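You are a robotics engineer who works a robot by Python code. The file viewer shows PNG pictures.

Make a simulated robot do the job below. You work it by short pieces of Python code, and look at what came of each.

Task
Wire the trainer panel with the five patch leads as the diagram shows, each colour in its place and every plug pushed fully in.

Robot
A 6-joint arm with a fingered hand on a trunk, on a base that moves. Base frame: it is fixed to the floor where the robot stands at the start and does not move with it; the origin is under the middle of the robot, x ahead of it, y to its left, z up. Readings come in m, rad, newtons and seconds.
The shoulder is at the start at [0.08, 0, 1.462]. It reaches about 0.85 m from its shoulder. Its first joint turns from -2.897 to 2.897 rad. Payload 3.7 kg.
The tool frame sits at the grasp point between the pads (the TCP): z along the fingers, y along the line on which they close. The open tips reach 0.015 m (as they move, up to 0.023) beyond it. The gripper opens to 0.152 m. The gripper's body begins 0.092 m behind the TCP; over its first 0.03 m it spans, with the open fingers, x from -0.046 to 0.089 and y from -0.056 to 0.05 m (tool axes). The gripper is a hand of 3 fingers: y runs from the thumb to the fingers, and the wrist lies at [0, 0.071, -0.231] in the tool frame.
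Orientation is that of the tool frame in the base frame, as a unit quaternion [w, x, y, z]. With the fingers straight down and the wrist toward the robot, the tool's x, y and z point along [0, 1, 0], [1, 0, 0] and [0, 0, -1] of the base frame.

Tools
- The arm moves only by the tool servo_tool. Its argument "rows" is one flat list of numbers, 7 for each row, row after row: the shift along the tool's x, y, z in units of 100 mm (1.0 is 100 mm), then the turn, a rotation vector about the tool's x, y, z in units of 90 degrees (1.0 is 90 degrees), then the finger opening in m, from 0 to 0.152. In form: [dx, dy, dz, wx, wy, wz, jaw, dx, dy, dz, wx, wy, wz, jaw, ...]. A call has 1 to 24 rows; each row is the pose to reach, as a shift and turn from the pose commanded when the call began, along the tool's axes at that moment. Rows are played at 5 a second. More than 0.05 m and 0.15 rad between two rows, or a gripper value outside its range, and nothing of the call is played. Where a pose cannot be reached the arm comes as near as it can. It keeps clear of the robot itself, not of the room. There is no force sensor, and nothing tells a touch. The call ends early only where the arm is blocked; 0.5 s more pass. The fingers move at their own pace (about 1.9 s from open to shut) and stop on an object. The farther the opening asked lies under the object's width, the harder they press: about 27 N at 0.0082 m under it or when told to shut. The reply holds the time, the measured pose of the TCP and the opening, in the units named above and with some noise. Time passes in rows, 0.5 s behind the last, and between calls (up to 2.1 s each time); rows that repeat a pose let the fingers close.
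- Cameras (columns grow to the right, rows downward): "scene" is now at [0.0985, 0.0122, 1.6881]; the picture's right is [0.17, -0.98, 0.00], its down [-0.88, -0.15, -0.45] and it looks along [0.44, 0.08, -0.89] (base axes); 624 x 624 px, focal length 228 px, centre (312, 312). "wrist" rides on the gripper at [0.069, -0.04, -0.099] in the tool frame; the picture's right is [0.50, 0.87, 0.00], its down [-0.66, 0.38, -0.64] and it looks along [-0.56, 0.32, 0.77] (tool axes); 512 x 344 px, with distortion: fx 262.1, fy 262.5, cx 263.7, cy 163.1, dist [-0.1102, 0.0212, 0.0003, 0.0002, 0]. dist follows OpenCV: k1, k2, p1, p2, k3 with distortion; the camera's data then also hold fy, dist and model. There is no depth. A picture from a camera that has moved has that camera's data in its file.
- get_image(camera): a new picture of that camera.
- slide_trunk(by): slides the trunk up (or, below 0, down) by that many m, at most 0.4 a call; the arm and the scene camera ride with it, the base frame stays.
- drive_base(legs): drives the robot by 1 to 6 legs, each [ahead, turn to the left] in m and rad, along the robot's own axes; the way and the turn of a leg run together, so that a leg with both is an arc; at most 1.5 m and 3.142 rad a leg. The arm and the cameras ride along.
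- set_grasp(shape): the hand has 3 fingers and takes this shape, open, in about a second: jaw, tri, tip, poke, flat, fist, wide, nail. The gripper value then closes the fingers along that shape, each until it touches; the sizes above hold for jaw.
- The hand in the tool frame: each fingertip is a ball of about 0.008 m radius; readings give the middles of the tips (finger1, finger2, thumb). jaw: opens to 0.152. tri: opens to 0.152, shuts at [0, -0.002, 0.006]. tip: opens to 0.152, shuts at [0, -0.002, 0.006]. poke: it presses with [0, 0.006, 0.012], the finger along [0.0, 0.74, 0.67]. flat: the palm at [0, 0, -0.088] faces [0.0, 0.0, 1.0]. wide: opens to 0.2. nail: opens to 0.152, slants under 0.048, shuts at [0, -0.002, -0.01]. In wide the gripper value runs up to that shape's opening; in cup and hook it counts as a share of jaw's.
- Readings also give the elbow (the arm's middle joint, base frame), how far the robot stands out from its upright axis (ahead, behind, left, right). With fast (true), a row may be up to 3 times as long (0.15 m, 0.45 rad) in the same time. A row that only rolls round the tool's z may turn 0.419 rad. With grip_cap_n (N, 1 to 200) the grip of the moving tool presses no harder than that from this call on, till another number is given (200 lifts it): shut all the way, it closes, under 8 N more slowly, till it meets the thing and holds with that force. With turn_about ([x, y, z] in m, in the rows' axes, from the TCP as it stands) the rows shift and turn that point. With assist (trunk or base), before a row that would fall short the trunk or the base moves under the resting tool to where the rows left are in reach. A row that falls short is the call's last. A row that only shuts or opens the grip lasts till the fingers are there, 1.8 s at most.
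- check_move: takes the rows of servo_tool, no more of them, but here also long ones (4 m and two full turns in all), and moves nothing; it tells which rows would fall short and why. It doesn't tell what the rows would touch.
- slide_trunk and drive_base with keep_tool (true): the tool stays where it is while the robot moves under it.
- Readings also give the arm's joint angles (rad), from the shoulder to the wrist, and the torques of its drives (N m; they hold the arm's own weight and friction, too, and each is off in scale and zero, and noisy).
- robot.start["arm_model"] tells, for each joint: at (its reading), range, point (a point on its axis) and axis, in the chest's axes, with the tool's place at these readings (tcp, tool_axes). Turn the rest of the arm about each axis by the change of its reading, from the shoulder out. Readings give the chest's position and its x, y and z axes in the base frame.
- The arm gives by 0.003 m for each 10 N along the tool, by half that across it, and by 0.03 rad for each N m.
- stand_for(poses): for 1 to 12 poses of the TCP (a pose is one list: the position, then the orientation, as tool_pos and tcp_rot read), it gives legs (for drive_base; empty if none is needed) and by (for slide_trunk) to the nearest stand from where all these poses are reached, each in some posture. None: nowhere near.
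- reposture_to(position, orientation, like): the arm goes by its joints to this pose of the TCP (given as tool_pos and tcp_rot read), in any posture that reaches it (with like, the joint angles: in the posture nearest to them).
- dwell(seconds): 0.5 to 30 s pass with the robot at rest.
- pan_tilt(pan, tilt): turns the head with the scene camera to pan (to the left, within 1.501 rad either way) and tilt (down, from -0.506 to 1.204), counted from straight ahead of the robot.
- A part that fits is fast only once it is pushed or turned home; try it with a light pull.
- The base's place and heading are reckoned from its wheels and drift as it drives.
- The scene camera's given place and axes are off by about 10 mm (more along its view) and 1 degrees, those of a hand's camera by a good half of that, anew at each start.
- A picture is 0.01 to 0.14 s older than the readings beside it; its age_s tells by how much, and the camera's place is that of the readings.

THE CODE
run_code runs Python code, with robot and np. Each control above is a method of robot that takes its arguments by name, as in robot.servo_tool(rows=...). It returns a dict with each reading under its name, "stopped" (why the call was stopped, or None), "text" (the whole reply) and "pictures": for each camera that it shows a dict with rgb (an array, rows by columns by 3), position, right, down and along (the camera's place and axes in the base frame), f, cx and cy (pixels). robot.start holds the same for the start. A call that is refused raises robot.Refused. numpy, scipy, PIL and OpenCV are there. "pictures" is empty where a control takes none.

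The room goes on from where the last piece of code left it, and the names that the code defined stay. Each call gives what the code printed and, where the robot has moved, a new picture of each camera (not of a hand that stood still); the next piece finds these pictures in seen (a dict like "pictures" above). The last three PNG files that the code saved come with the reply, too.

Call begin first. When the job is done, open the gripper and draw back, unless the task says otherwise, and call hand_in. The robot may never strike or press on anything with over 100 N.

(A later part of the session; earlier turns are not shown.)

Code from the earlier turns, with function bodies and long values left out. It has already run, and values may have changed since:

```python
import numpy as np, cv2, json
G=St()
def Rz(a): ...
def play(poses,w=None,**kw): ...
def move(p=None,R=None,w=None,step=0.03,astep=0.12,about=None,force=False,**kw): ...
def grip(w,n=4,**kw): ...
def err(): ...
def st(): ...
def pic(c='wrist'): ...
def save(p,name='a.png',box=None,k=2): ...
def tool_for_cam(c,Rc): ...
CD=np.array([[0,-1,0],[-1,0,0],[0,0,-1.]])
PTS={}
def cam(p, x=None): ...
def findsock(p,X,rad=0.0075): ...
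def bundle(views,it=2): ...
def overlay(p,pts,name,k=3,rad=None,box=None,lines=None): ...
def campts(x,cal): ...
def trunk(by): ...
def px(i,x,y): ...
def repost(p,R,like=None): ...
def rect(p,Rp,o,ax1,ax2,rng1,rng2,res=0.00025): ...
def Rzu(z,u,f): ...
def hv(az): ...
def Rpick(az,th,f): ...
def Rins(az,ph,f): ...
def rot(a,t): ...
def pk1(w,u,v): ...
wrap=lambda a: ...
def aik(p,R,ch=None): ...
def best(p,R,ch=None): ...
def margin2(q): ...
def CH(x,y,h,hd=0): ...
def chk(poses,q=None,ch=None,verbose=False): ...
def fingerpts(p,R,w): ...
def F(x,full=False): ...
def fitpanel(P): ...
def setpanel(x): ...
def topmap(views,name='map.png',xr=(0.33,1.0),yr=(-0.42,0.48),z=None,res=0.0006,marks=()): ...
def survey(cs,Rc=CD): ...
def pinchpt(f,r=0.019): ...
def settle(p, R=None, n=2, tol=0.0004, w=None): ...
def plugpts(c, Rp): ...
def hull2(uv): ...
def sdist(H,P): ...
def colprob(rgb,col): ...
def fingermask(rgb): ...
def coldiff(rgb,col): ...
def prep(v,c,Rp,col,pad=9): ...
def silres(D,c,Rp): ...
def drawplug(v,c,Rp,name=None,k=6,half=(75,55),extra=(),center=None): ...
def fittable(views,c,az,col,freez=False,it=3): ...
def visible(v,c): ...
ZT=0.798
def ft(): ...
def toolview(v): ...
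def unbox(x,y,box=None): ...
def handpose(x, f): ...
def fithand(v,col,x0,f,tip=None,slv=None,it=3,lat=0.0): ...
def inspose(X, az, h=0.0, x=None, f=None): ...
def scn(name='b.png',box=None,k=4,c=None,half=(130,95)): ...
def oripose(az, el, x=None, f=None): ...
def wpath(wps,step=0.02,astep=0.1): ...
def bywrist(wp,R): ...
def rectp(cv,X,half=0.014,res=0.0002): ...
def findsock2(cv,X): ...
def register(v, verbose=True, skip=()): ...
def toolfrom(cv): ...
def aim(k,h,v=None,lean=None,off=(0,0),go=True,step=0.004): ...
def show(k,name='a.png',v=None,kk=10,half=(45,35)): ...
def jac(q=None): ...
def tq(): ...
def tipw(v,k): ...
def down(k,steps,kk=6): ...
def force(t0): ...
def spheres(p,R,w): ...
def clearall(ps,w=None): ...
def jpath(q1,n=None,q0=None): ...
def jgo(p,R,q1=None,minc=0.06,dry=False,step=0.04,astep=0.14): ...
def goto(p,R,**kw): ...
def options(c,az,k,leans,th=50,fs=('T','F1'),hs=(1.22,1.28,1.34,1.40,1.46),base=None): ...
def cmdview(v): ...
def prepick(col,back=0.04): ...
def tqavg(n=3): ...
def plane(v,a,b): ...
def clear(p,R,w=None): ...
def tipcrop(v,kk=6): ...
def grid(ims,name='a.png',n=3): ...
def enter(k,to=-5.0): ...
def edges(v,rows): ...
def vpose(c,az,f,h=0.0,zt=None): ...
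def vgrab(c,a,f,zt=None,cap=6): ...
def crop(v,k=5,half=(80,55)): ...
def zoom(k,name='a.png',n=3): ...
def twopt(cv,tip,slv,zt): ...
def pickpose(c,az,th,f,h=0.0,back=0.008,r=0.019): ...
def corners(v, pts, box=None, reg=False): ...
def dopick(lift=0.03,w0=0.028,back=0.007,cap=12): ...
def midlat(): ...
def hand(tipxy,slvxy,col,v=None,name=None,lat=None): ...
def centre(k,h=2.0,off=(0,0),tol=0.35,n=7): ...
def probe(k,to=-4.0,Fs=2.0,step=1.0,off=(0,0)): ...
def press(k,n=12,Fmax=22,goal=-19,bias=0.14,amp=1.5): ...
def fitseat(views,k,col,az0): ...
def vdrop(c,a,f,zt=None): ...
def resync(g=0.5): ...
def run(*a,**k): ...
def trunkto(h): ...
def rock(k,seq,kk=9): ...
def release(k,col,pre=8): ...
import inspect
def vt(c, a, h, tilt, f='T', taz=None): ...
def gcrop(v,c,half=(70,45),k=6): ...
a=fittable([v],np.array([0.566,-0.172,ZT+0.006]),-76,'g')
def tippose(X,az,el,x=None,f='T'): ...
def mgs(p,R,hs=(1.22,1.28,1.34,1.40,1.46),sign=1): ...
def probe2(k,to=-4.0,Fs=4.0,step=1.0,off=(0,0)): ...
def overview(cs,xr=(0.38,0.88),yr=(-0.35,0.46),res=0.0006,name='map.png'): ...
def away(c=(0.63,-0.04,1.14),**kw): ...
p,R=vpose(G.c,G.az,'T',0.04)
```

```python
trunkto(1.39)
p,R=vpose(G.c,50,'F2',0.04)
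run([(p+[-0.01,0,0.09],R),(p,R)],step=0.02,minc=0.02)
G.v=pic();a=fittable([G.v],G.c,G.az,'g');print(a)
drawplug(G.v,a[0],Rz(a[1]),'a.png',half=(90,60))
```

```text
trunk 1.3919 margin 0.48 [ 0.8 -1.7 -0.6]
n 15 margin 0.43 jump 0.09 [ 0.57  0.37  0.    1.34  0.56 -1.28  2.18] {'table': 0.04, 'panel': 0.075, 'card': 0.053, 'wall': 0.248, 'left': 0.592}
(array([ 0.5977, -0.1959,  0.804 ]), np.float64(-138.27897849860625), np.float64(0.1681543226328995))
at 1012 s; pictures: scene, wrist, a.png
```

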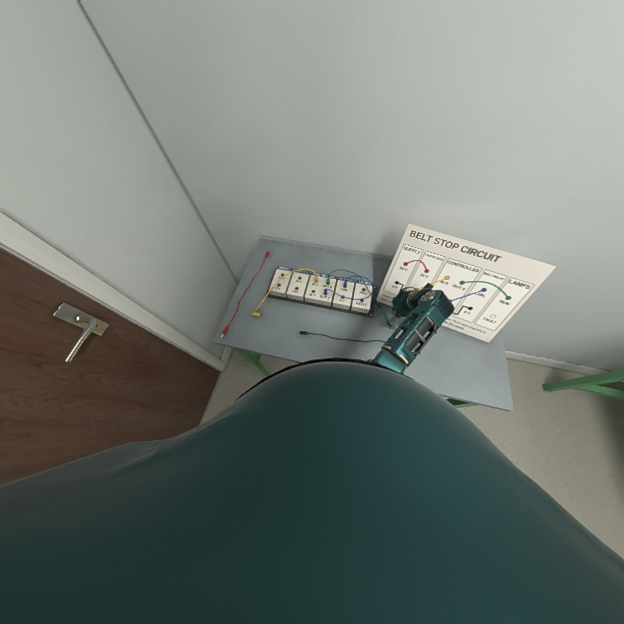

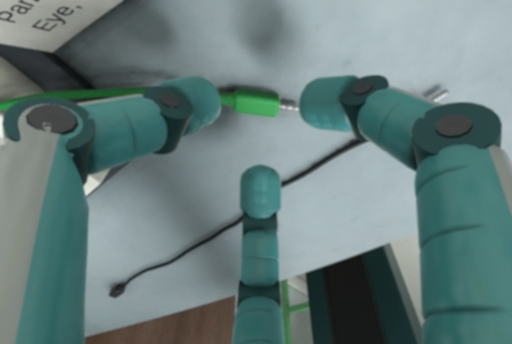

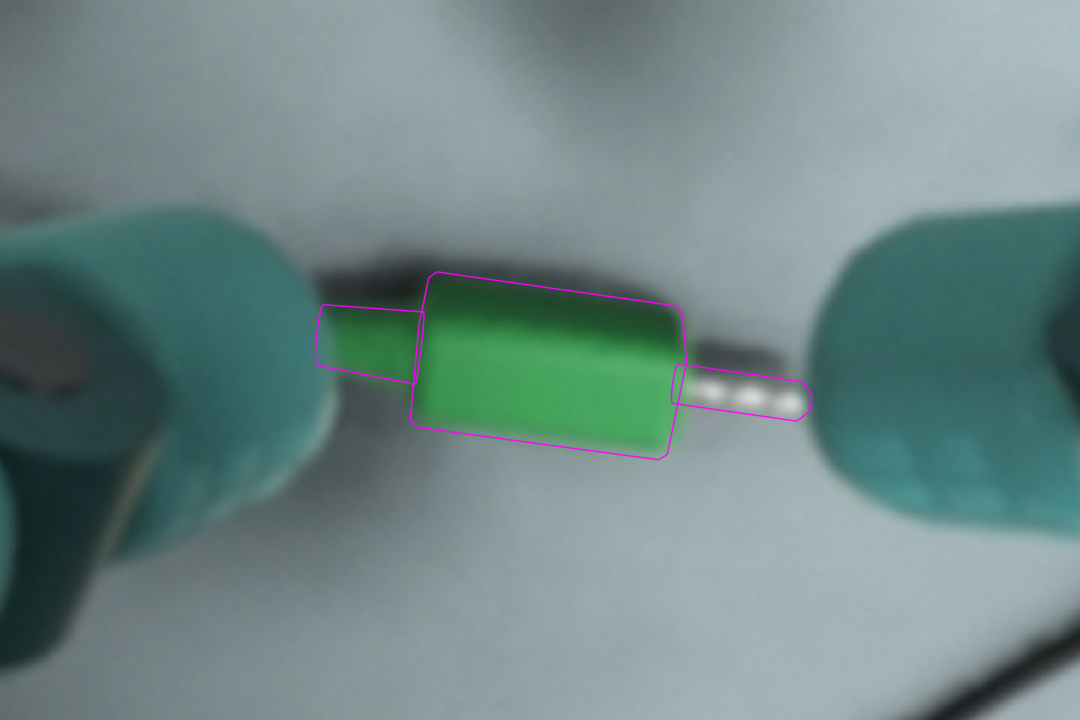

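```python
G.c,G.az=a[0],a[1]
im=vgrab(G.c,G.az+180,'F2',ZT,cap=9)
vdrop((0.592,-0.19),95,'F2',ZT)
G.v=pic();a=fittable([G.v],np.array([0.592,-0.19,ZT+0.006]),-88,'g');print(a)
drawplug(G.v,a[0],Rz(a[1]),'a.png',half=(90,60));save(im,'b.png',k=1)
```

```text
[ 0.2 -0.3 -1.3]
0.0176 [[11.1, 6.2, 4.1], [-15.4, 8.4, 5.8], [0.5, -13.8, 4.8]]
0.0183 [[11.1, 6.2, 4.1], [-15.0, 7.7, 4.7], [0.5, -13.8, 4.8]]
n 10 margin 0.43 jump 0.1 [ 0.58  0.54  0.    0.92  0.69 -1.58  1.39] {'table': 0.006, 'panel': 0.033, 'card': 0.033, 'wall': 0.232, 'left': 0.73}
0.017 [[8.9, 5.1, 2.9], [-15.2, 8.8, 5.9], [-0.3, -12.8, 4.9]]
(array([ 0.5919, -0.1811,  0.804 ]), np.float64(-95.78491878118145), np.float64(0.1471087679981787))
at 1026 s; pictures: scene, wrist, a.png, b.png
```

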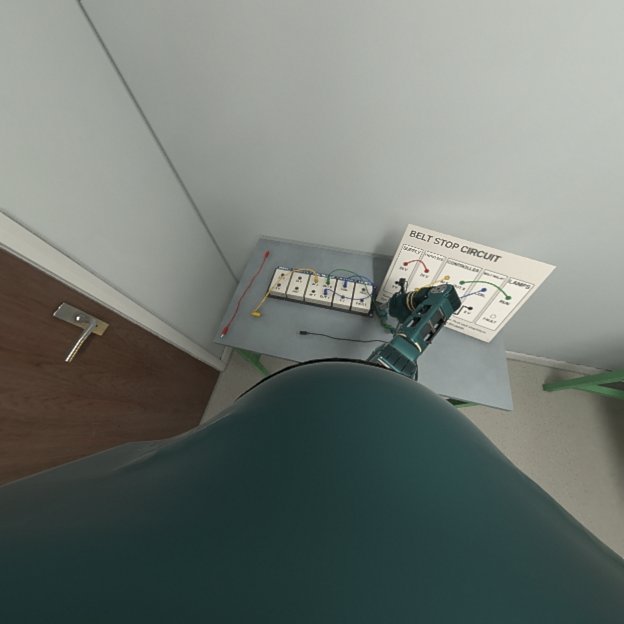

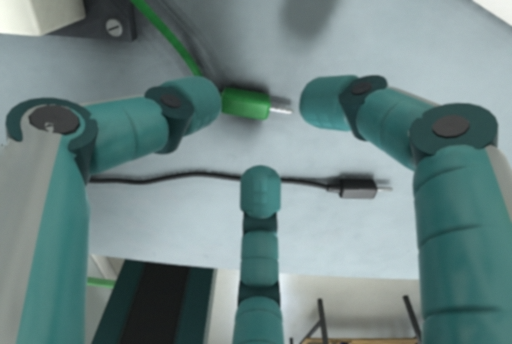

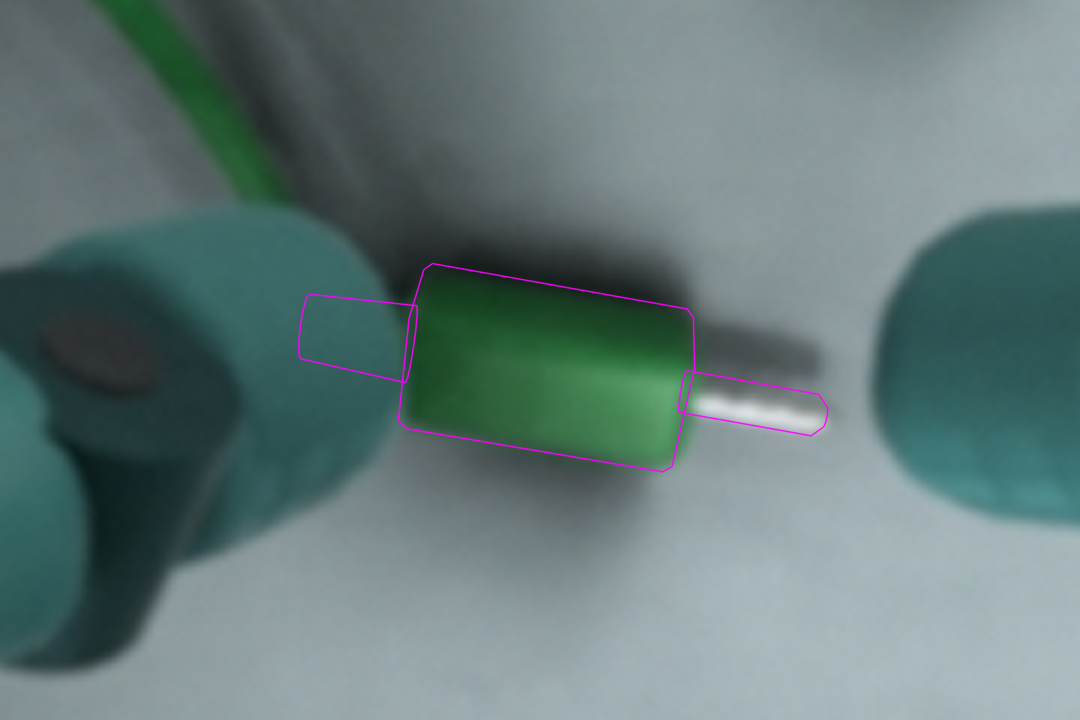

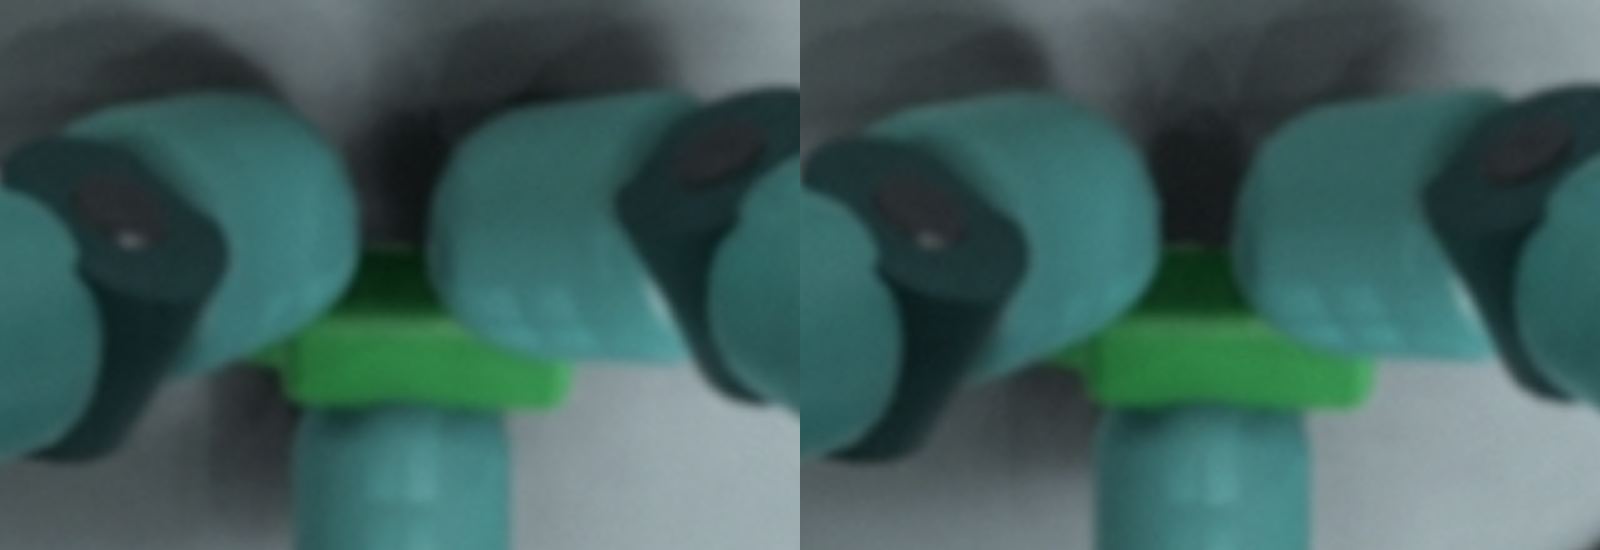

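```python
G.c,G.az=a[0],a[1];G.f='T'
def cl2(p,R,w=0.028): return {k_:round(float(v_),3) for k_,v_ in clear(p,R,w).items() if k_ in('card','panel')}
for az_ in (-96,-90):
  for th in (46,49):
    p0,R=pickpose(G.c,az_,th,'T',back=0.0095);print(az_,th,cl2(p0,R),mgs(p0,R))
for X,az_,el in [((0.585,-0.2,0.87),-92,0),((0.58,-0.18,0.885),-95,30),((0.59,-0.15,0.89),-112,55),((0.62,-0.12,0.90),-138,75),((0.67,-0.09,0.90),-165,90),((0.71,-0.075,0.89),185,90)]+[(PTS['RUN']-[0,0,0.016],l_,90) for l_ in (160,175,190,205,220)]:
    pp=tippose(X,az_,el);print(X,az_,el,mgs(*pp,hs=(1.28,1.34,1.40,1.46)),cl2(*pp,0.012))
```

```text
-96 46 {'panel': 0.007, 'card': 0.041} [(0.23, 1.3, -1.7), (0.24, 1.0, -1.5), (0.28, 0.6, -1.1), None, None]
-96 49 {'panel': 0.006, 'card': 0.04} [(0.22, 1.3, -1.7), (0.23, 1.0, -1.4), None, None, None]
-90 46 {'panel': 0.002, 'card': 0.047} [(0.32, 1.4, -1.8), (0.34, 1.2, -1.5), (0.36, 0.8, -1.2), None, None]
-90 49 {'panel': 0.0, 'card': 0.046} [(0.32, 1.4, -1.7), (0.32, 1.1, -1.5), (0.33, 0.7, -1.2), None, None]
(0.585, -0.2, 0.87) -92 0 [(0.25, 1.4, -1.7), (0.25, 1.1, -1.5), (0.27, 0.7, -1.2), None] {'panel': 0.036, 'card': 0.087}
(0.58, -0.18, 0.885) -95 30 [(0.09, 1.7, -2.1), (0.17, 1.6, -1.9), (0.28, 1.4, -1.7), (0.4, 1.2, -1.5)] {'panel': 0.074, 'card': 0.117}
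(0.59, -0.15, 0.89) -112 55 [(-0.23, 1.7, -1.9), (-0.1, 1.6, -1.8), (0.06, 1.4, -1.6), (0.23, 1.3, -1.5)] {'panel': 0.078, 'card': 0.116}
(0.62, -0.12, 0.9) -138 75 [(-0.44, 1.7, -1.3), (-0.26, 1.6, -1.2), (-0.08, 1.5, -1.2), (0.13, 1.3, -1.1)] {'panel': 0.08, 'card': 0.109}
(0.67, -0.09, 0.9) -165 90 [(-0.35, 1.9, -0.6), (-0.16, 1.8, -0.6), (0.04, 1.6, -0.6), (0.26, 1.4, -0.6)] {'panel': 0.069, 'card': 0.086}
(0.71, -0.075, 0.89) 185 90 [(-0.26, 1.7, -0.3), (-0.07, 1.6, -0.3), (0.13, 1.5, -0.3), (0.35, 1.3, -0.3)] {'panel': 0.059, 'card': 0.064}
[ 0.7164 -0.075   0.8264] 160 90 [(-0.04, 1.6, 0.3), (0.16, 1.4, 0.3), (0.38, 1.2, 0.3), (0.64, 0.9, 0.3)] {'panel': -0.005, 'card': 0.041}
[ 0.7164 -0.075   0.8264] 175 90 [(-0.05, 1.6, -0.1), (0.15, 1.5, -0.1), (0.37, 1.2, -0.1), (0.63, 0.9, -0.1)] {'panel': -0.005, 'card': 0.04}
[ 0.7164 -0.075   0.8264] 190 90 [(-0.04, 1.6, -0.4), (0.16, 1.4, -0.4), (0.39, 1.2, -0.4), (0.65, 0.9, -0.4)] {'panel': -0.005, 'card': 0.037}
[ 0.7164 -0.075   0.8264] 205 90 [(-0.01, 1.5, -0.7), (0.19, 1.3, -0.7), (0.42, 1.1, -0.7), (0.71, 0.7, -0.7)] {'panel': -0.005, 'card': 0.029}
[ 0.7164 -0.075   0.8264] 220 90 [(0.04, 1.4, -1.0), (0.25, 1.2, -1.0), (0.48, 0.9, -1.0), (0.37, 0.4, -1.0)] {'panel': -0.005, 'card': 0.02}
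at 1026 s; pictures: none, as the robot has not moved
```

```python
im=vgrab(G.c,G.az+180,'F2',ZT,cap=11)
vdrop((0.570,-0.170),108,'F2',ZT)
G.v=pic();a=fittable([G.v],np.array([0.572,-0.168,ZT+0.006]),-80,'g');print(a)
drawplug(G.v,a[0],Rz(a[1]),'a.png',half=(90,60));save(im,'b.png',k=1)
def links(p,R,w):
    P,r=spheres(p,R,w);o=[]
    for f in range(3):
        for i in range(3):
            for t in np.linspace(0,1,5): o.append((P[4*f+i]*(1-t)+P[4*f+i+1]*t,r[4*f+i]*(1-t)+r[4*f+i+1]*t))
    return np.array([a for a,b in o]),np.array([b for a,b in o])
def panelclear(p,R,w=0.028):
    P,r=links(p,R,w);L=(P-G.panel[:3])@Rz(G.panel[3]);d=np.c_[np.abs(L[:,0]-0.005)-0.06,np.abs(L[:,1]+0.165)-0.20,L[:,2]]
    return round(float((np.linalg.norm(np.maximum(d,0),axis=1)+np.minimum(d.max(1),0)-r).min()),4)
print(G.panel,panelclear(*pickpose(a[0],a[1],49,'T',back=0.0095)),'blue was',panelclear(*pickpose((0.569,0.115),82.5,49,'T',back=0.0095)))
```

```text
[-0.5 -0.1  3. ]
0.0164 [[7.8, 5.1, 3.0], [-16.0, 9.0, 5.6], [0.5, -11.2, 4.3]]
0.0163 [[7.8, 5.1, 3.0], [-16.0, 9.0, 5.6], [0.5, -11.2, 4.3]]
n 5 margin 0.26 jump 0.07 [ 0.56  0.48  0.    1.03  0.66 -1.74  1.26] {'table': 0.006, 'panel': 0.028, 'card': 0.043, 'wall': 0.237, 'left': 0.705}
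0.0163 [[7.8, 5.1, 3.0], [-16.0, 9.0, 5.6], [0.5, -11.2, 4.3]]
(array([ 0.5639, -0.1545,  0.804 ]), np.float64(-85.39083021516036), np.float64(0.1718835350111743))
[ 0.7071  0.2558  0.8424 -2.7253] 0.0141 blue was 0.0189
at 1038 s; pictures: scene, wrist, a.png, b.png
```

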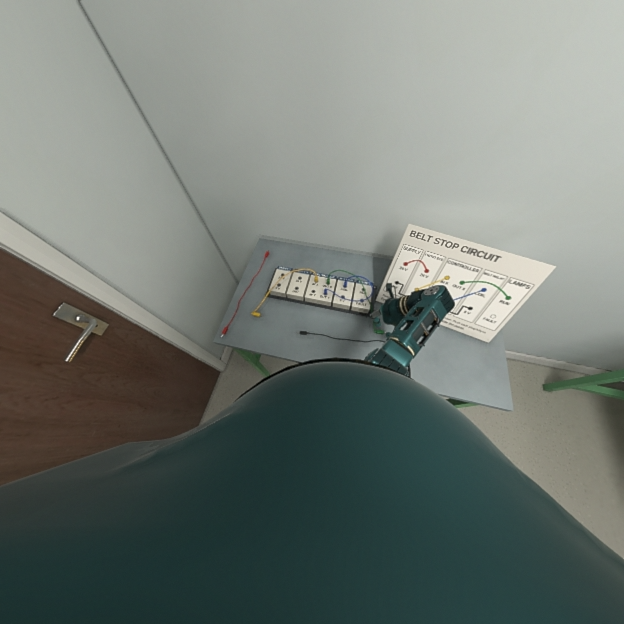

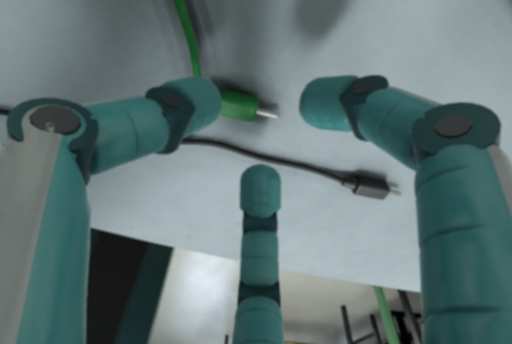

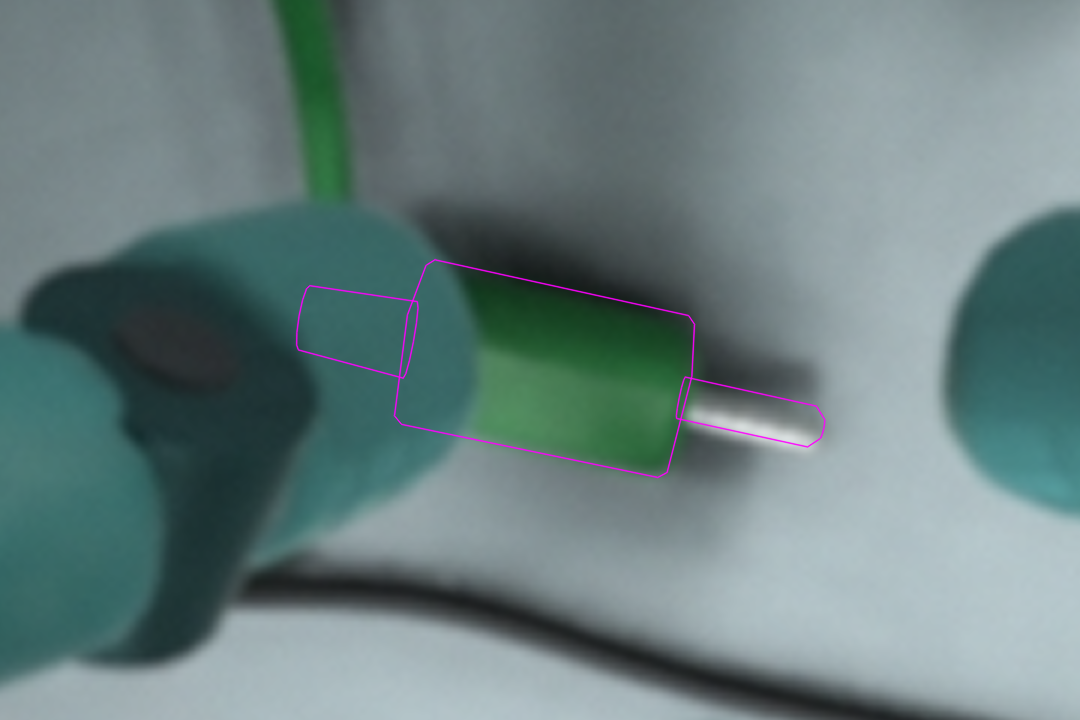

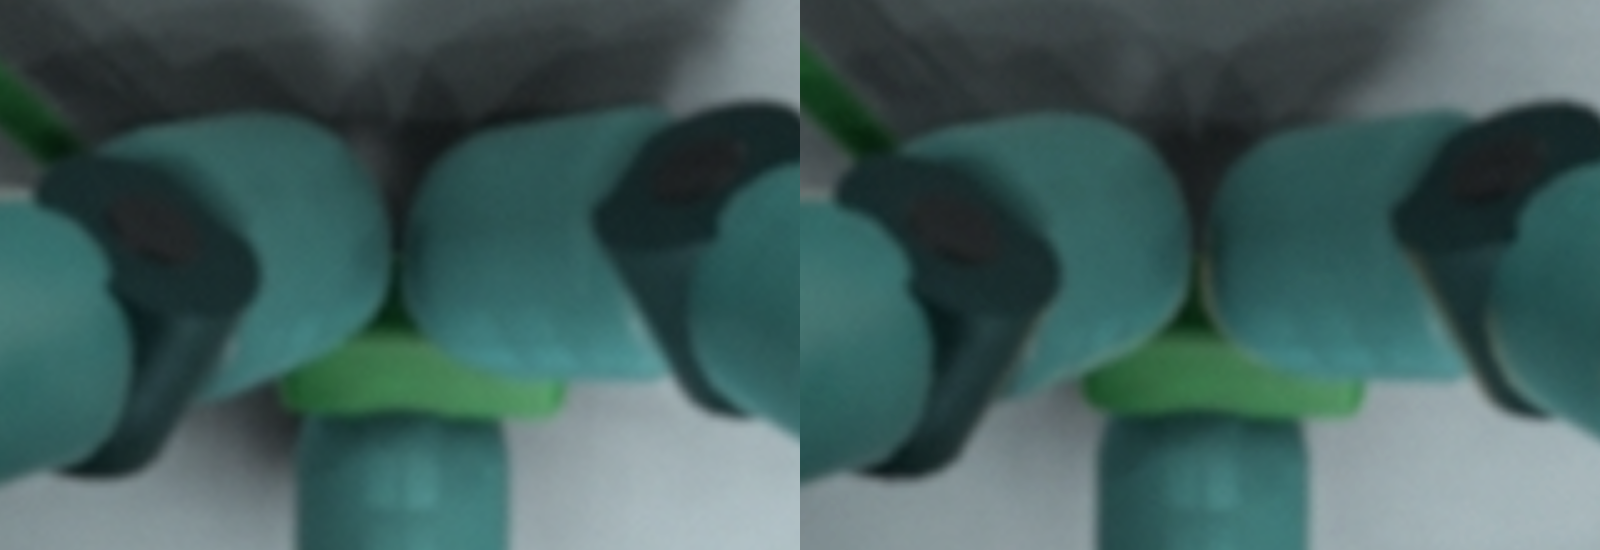

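```python
G.c,G.az=a[0],a[1];G.f='T';G.th=48
move(G.p+[-0.01,0,0.11],step=0.015)
trunkto(1.31)
p0,R=pickpose(G.c,G.az,G.th,G.f,back=0.0095);print(mgs(p0,R))
ps=jgo(p0-0.035*R[:,2]+[-0.02,0,0.11],R,dry=True)
```

```text
Traceback (most recent call last):
  File "code155", line 3, in <module>
    move(G.p+[-0.01,0,0.11],step=0.015)
    ~~~~^^^^^^^^^^^^^^^^^^^^^^^^^^^^^^^
  File "code7", line 43, in move
    raise Exception(f'not reachable e={e:.4f} m={mm:.2f} j={j:.2f} q={q.round(2)}')
Exception: not reachable e=1.0000 m=-0.13 j=0.06 q=[ 0.57  0.48  0.    1.54  0.79 -2.14  1.61]
at 1038 s; pictures: none, as the robot has not moved
```

```python
run([(G.p+[0,0,0.025],G.R),vpose((0.55,-0.16),75,'F2',0.14)],step=0.015,minc=0.02)
p0,R=pickpose(G.c,G.az,G.th,G.f,back=0.0095);print(mgs(p0,R))
ph=p0-0.035*R[:,2]+[-0.02,0,0.12];print(mgs(ph,R))
ps=jgo(ph,R,dry=True)
```

```text
n 8 margin 0.11 jump 0.12 [ 0.58  0.33  0.    1.79  0.72 -1.86  2.08] {'table': 0.042, 'panel': 0.053, 'card': 0.083, 'wall': 0.259, 'left': 0.697}
[(0.32, 1.6, -1.8), (0.32, 1.4, -1.6), (0.33, 1.0, -1.3), (0.37, 0.4, -0.9), None]
[(0.27, 2.0, -2.3), (0.25, 1.9, -2.1), (0.24, 1.7, -1.9), (0.23, 1.5, -1.7), (0.24, 1.3, -1.4)]
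jgo n 55 {'table': 0.091, 'panel': 0.051, 'card': 0.075, 'wall': 0.262, 'left': 0.45} box [ 0.54 -0.22  0.92] [ 0.64 -0.12  0.96] [-0.28  0.17  0.    1.55 -1.57 -1.77 -1.72]
at 1040 s; pictures: scene, wrist
```

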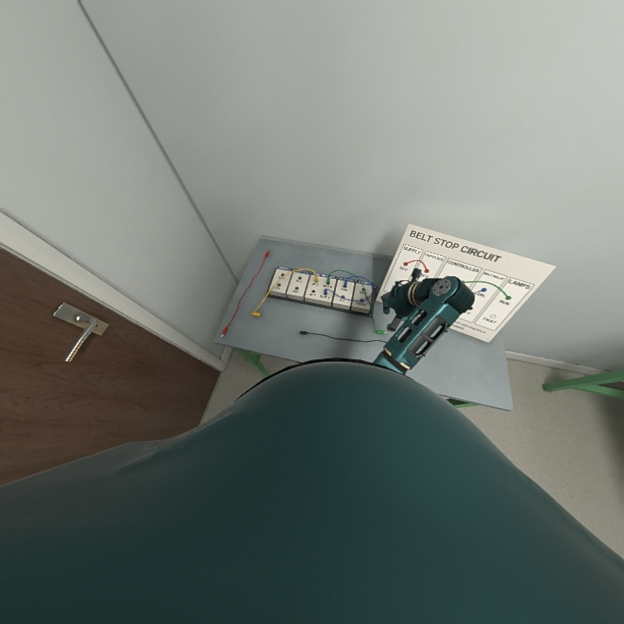

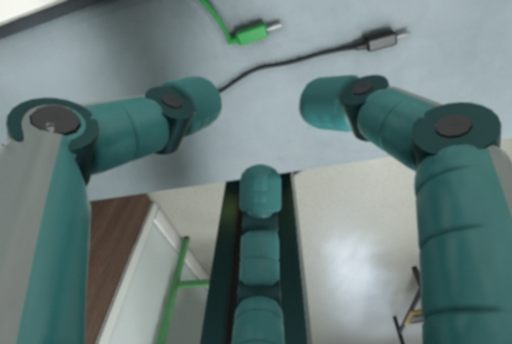

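```python
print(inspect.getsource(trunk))
trunk(0.07)
jgo(ph+[0,0,0.06],R,minc=0.09)
trunk(-0.06)
move(ph,R);trunkto(1.31)
prepick('g',back=0.03);save(G.v['rgb'],'b.png',k=2)
```

```text
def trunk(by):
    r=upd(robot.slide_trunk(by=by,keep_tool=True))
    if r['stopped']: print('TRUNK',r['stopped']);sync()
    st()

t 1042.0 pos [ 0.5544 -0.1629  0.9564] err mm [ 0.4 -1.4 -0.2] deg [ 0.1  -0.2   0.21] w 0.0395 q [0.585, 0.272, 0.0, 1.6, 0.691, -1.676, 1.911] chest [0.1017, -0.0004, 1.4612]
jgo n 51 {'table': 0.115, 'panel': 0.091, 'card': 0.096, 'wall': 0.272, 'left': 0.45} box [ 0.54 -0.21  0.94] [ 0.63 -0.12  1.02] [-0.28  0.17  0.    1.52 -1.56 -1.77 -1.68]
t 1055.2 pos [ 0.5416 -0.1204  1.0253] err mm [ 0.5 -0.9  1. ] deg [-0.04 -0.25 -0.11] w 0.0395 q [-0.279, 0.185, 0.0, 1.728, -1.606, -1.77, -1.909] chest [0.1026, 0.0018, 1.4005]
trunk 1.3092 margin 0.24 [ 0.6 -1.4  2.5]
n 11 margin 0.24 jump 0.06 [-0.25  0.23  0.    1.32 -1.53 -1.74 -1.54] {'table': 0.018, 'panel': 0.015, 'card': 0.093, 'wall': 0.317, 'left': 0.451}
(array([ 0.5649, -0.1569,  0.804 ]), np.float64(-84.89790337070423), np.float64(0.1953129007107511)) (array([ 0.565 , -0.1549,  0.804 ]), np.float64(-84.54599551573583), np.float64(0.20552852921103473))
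at 1061 s; pictures: scene, wrist, a.png, b.png
```

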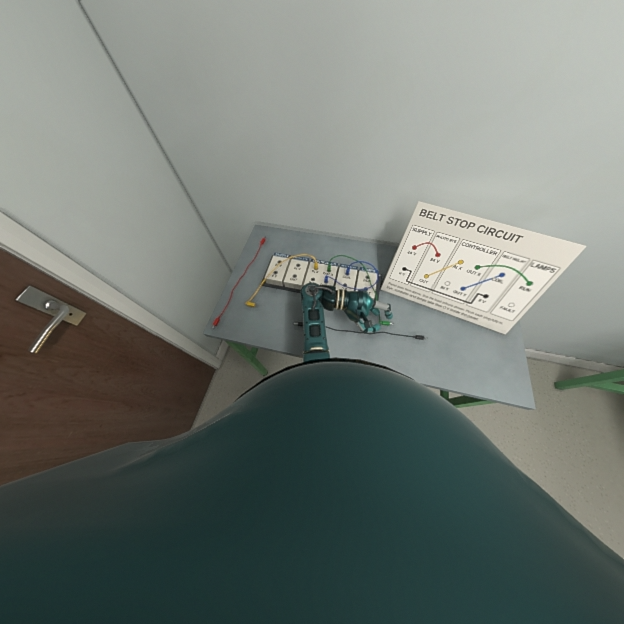

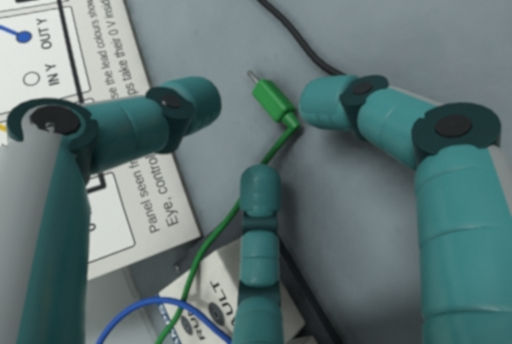

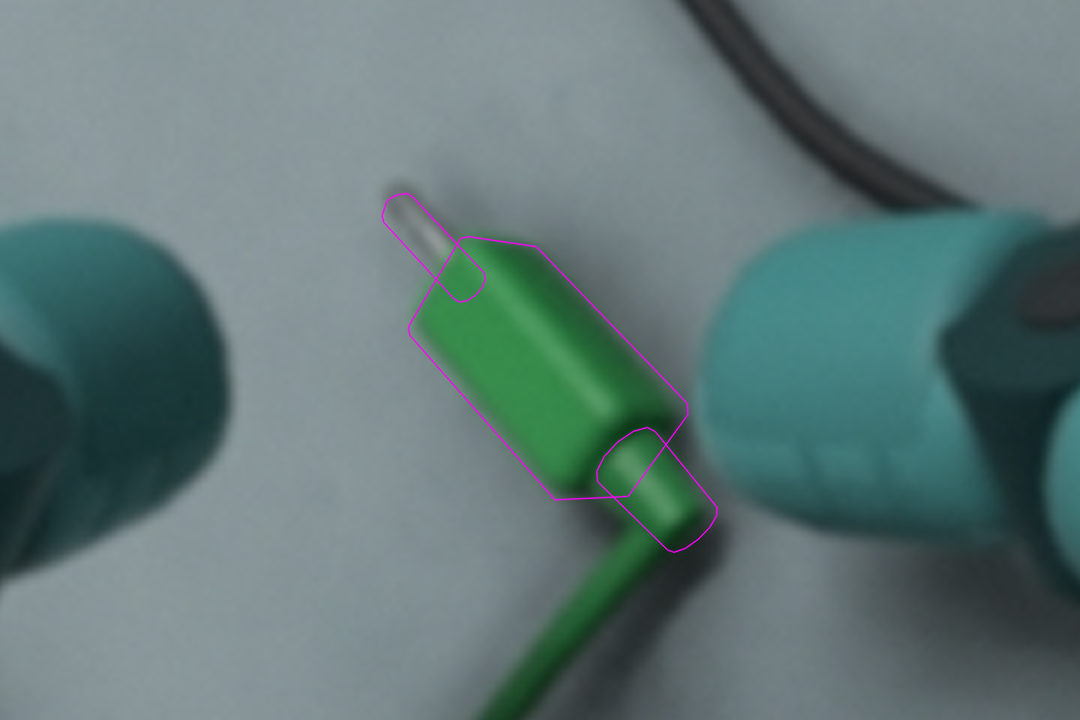

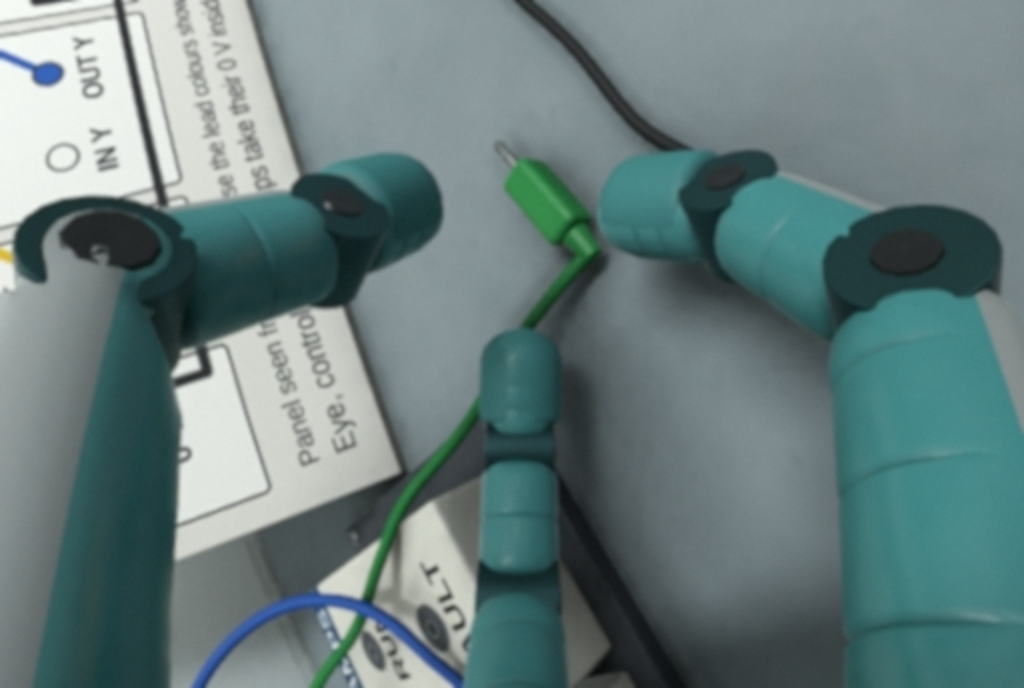

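```python
def godown(w0=0.028,back=0.0095):
    p0,R=pickpose(G.c,G.az,G.th,G.f,back=back)
    run([(p0+[0,0,0.02],R)],w=w0,step=0.008,grip_cap_n=200,minc=-0.002);move(p0+[0,0,0.006],R,step=0.003);G.t0=tqavg()
    for h in [3,1,-1,-2,-3,-4,-5]:
        play([(p0+[0,0,h*1e-3],R)]*2);F=force(G.t0)
        print(h,F.round(1),end=' | ')
        if F[2]>4.0 and h<0: break
    G.v=pic();G.i1=crop(G.v);print();save(G.i1,'a.png',k=1)
def shut(lift=0.03,cap=12):
    for w,dz in [(0.021,1.3),(0.016,1.0),(0.006,0.7)]:
        play([(G.p-[0,0,dz*1e-3],G.R)]*4,w,grip_cap_n=cap);print(w,force(G.t0).round(1),G.r['width'],end=' | ')
    grip(G.w,2);print('\n',G.r['width'],ft());i2=crop(pic())
    move(G.p+[0,0,0.010],step=0.003);move(G.p+[0,0,lift-0.008],step=0.006);print(G.r['width'],ft())
    G.v=pic();save(np.hstack([G.i1,i2]),'a.png',k=1);save(crop(G.v,k=8,half=(70,55)),'b.png',k=1)
G.az=-85.5
godown();print(fittable([G.v],G.c,G.az,'g'))
```

```text
n 3 margin 0.28 jump 0.02 [-0.19  0.23  0.    1.32 -1.53 -1.68 -1.54] {'table': 0.018, 'panel': 0.014, 'card': 0.09, 'wall': 0.317, 'left': 0.462}
3 [-0.1 -0.  -0.2] | 1 [ 0.1 -0.  -0.2] | -1 [-0.2  0.4  2.2] | -2 [-0.9  0.1  3.6] | -3 [-2.3  1.7  6.5] | 
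(array([ 0.5666, -0.1556,  0.804 ]), np.float64(-87.9232965398639), np.float64(0.18023590970571482))
at 1068 s; pictures: scene, wrist, a.png
```

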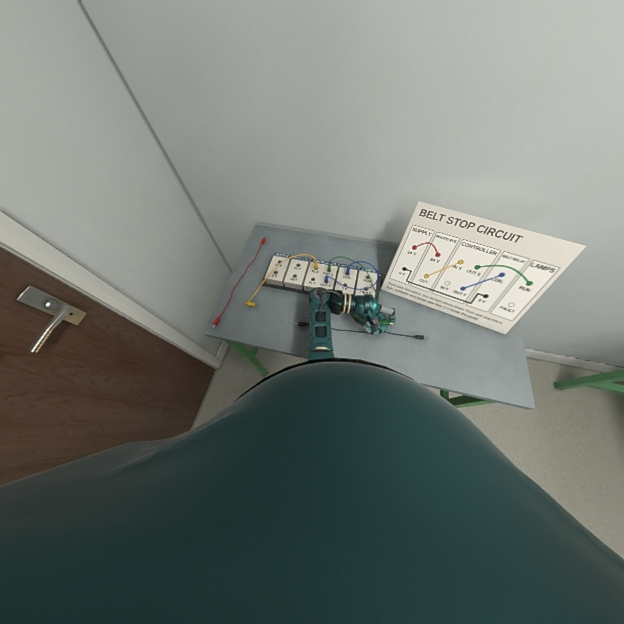

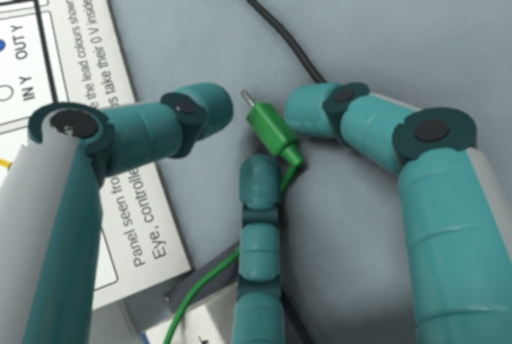

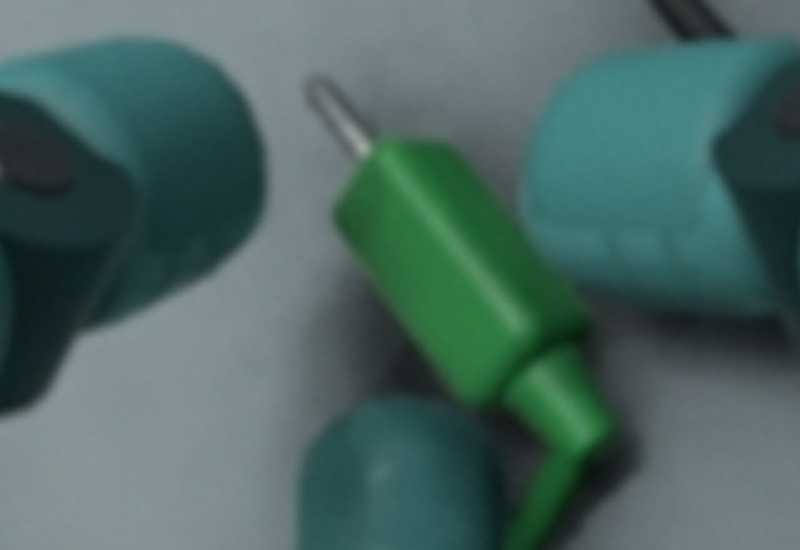

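```python
shut()
```

```text
0.021 [ 0.1 -0.5  3.9] 0.0185 | 0.016 [0.5 1.1 4.7] 0.0144 | 0.006 [-0.2  2.4  5.8] 0.0117 | 
 0.0117 [[11.9, 7.2, 4.9], [-12.1, 6.8, 4.5], [0.5, -2.7, 0.9]]
0.0109 [[12.3, 6.6, 4.7], [-12.1, 6.8, 4.5], [0.5, -2.7, 0.9]]
at 1075 s; pictures: scene, wrist, a.png, b.png
```

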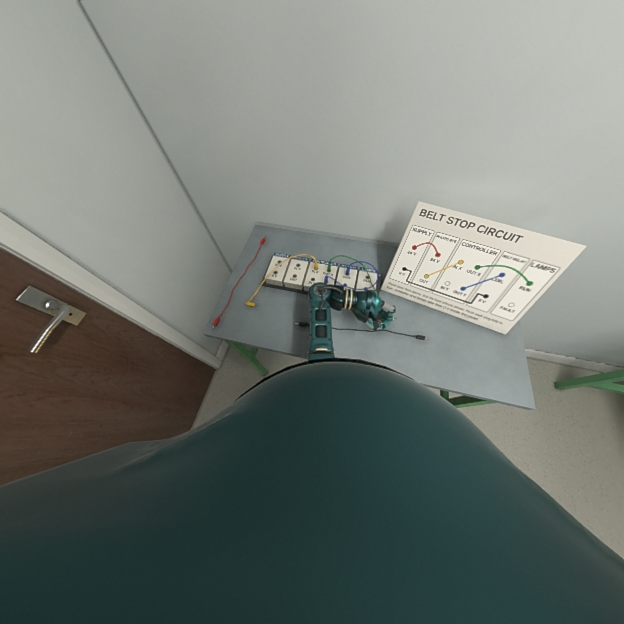

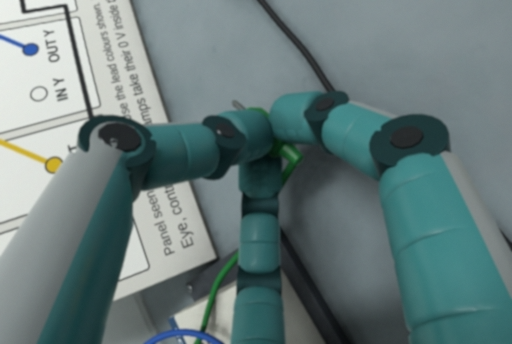

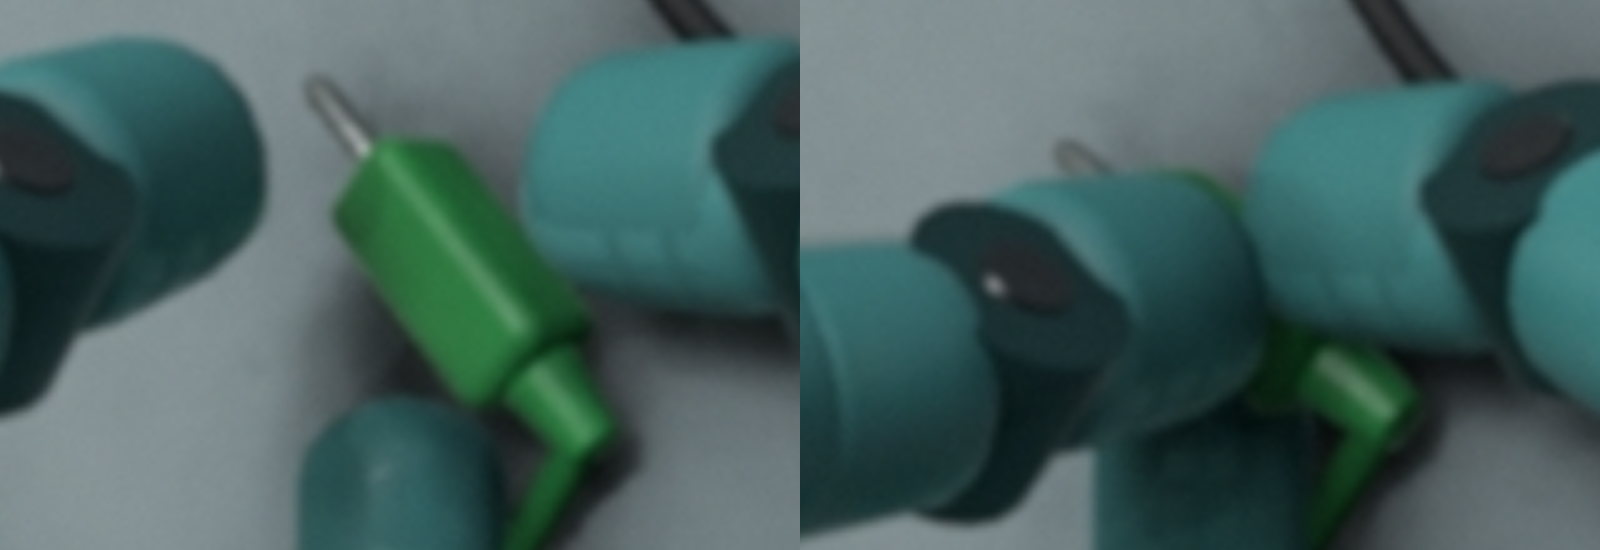

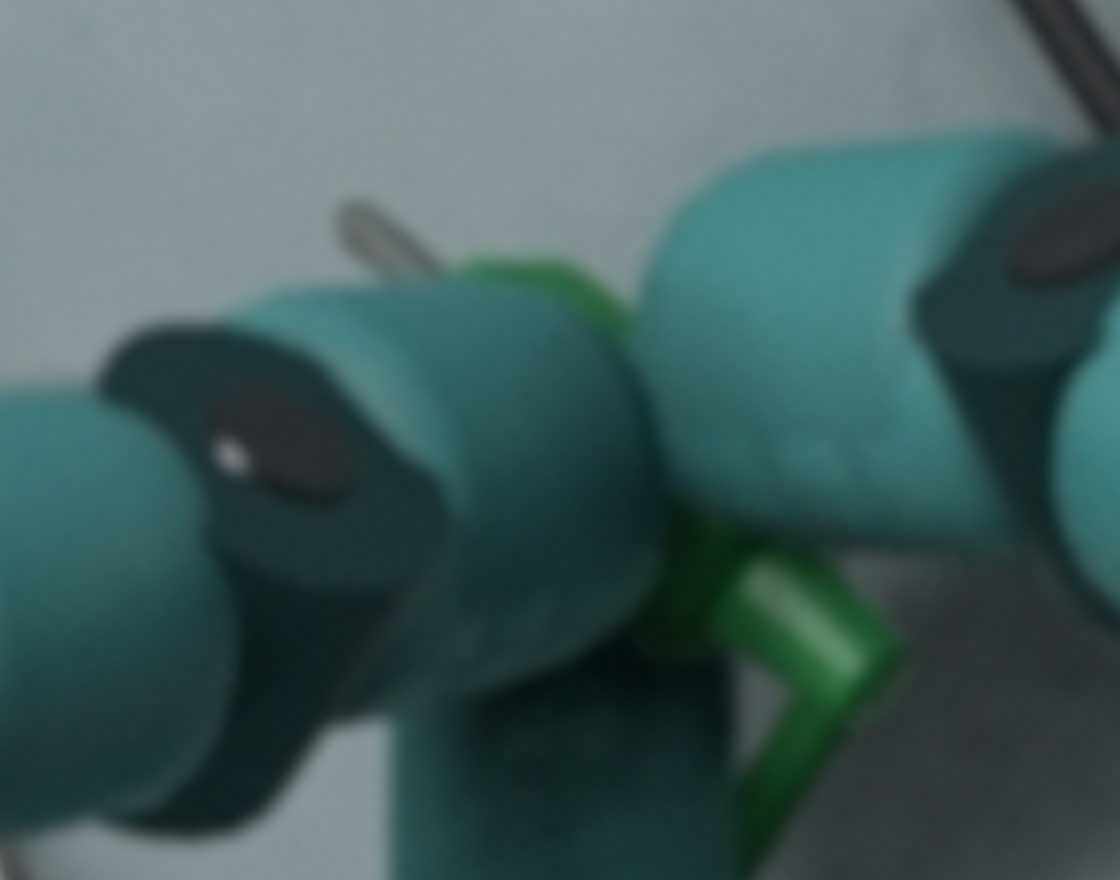

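```python
Xprev=G.x.copy()
hand((360,226),(872,680),'k',name='a.png')
for th0 in (41,55,65):
    x=fithand(G.v,'g',[0,-3.5,17,th0,0,0],'T',np.array([234.6,102.8]),np.array([298.6,159.6]),lat=0.0);print(x.round(1))
c,Rp=handpose(x,'T');drawplug(toolview(G.v),c,Rp,'b.png',k=7,half=(50,45))
```

```text
in hand [ 1.2 -3.5 14.6 42.1  7.9 -0. ] [234.5625 102.8125] [298.5625 159.5625] lat -0.07
[ 1.3 -3.6 14.7 42.3  7.8  0.1]
[ 1.3 -3.6 14.7 42.3  7.8  0.1]
[ 1.3 -3.6 14.7 42.4  7.8  0.1]
at 1075 s; pictures: a.png, b.png
```

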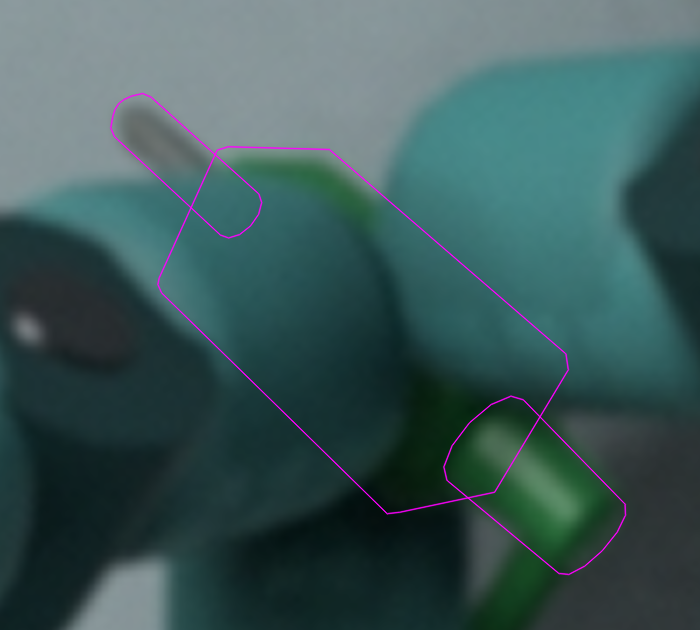

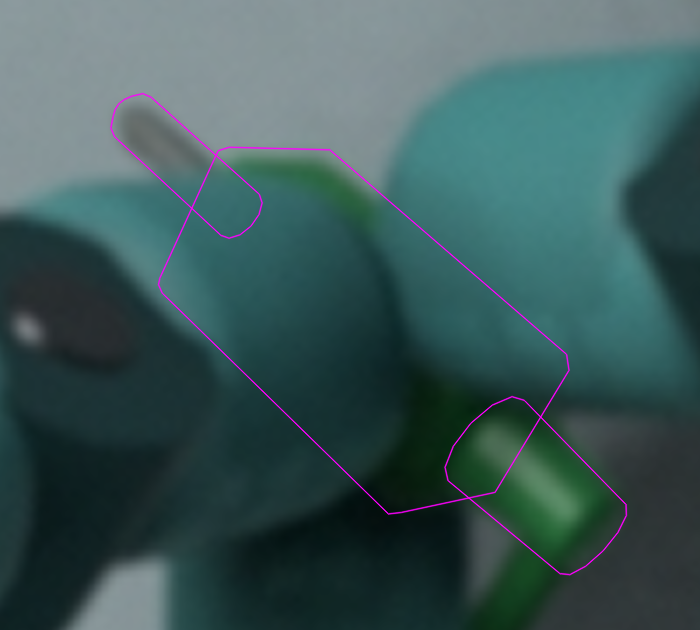

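```python
G.x=Xprev.copy()
p0,R=pickpose(np.array([0.566,-0.158]),-90,G.th,'T',back=0.0095)
move(p0+[0,0,0.008],R,step=0.004)
for h in (4,1,-2,-4):
    play([(p0+[0,0,h*1e-3],R)]*2);print(h,force(G.t0).round(1),end=' | ')
i1=crop(pic());grip(G.w,3,grip_cap_n=3);grip(0.022,4,grip_cap_n=12);move(G.p+[0,0,0.004]);G.v=pic();i2=crop(G.v)
a=fittable([G.v],np.array([0.566,-0.156,ZT+0.006]),-82,'g');print(a,ft())
save(np.hstack([i1,i2]),'b.png',k=1);drawplug(G.v,a[0],Rz(a[1]),'a.png',half=(90,60))
```

```text
4 [-0.2 -0.6 -0.5] | 1 [-0.  -0.2  0.2] | -2 [ 0.4 -1.3 -1. ] | -4 [-0.2 -1.4  0. ] | (array([ 0.5709, -0.1571,  0.804 ]), np.float64(-98.2143708787489), np.float64(0.20717663555673338)) [[19.3, 10.3, 7.0], [-19.2, 10.5, 6.5], [0.3, -19.1, 5.6]]
at 1082 s; pictures: scene, wrist, b.png, a.png
```

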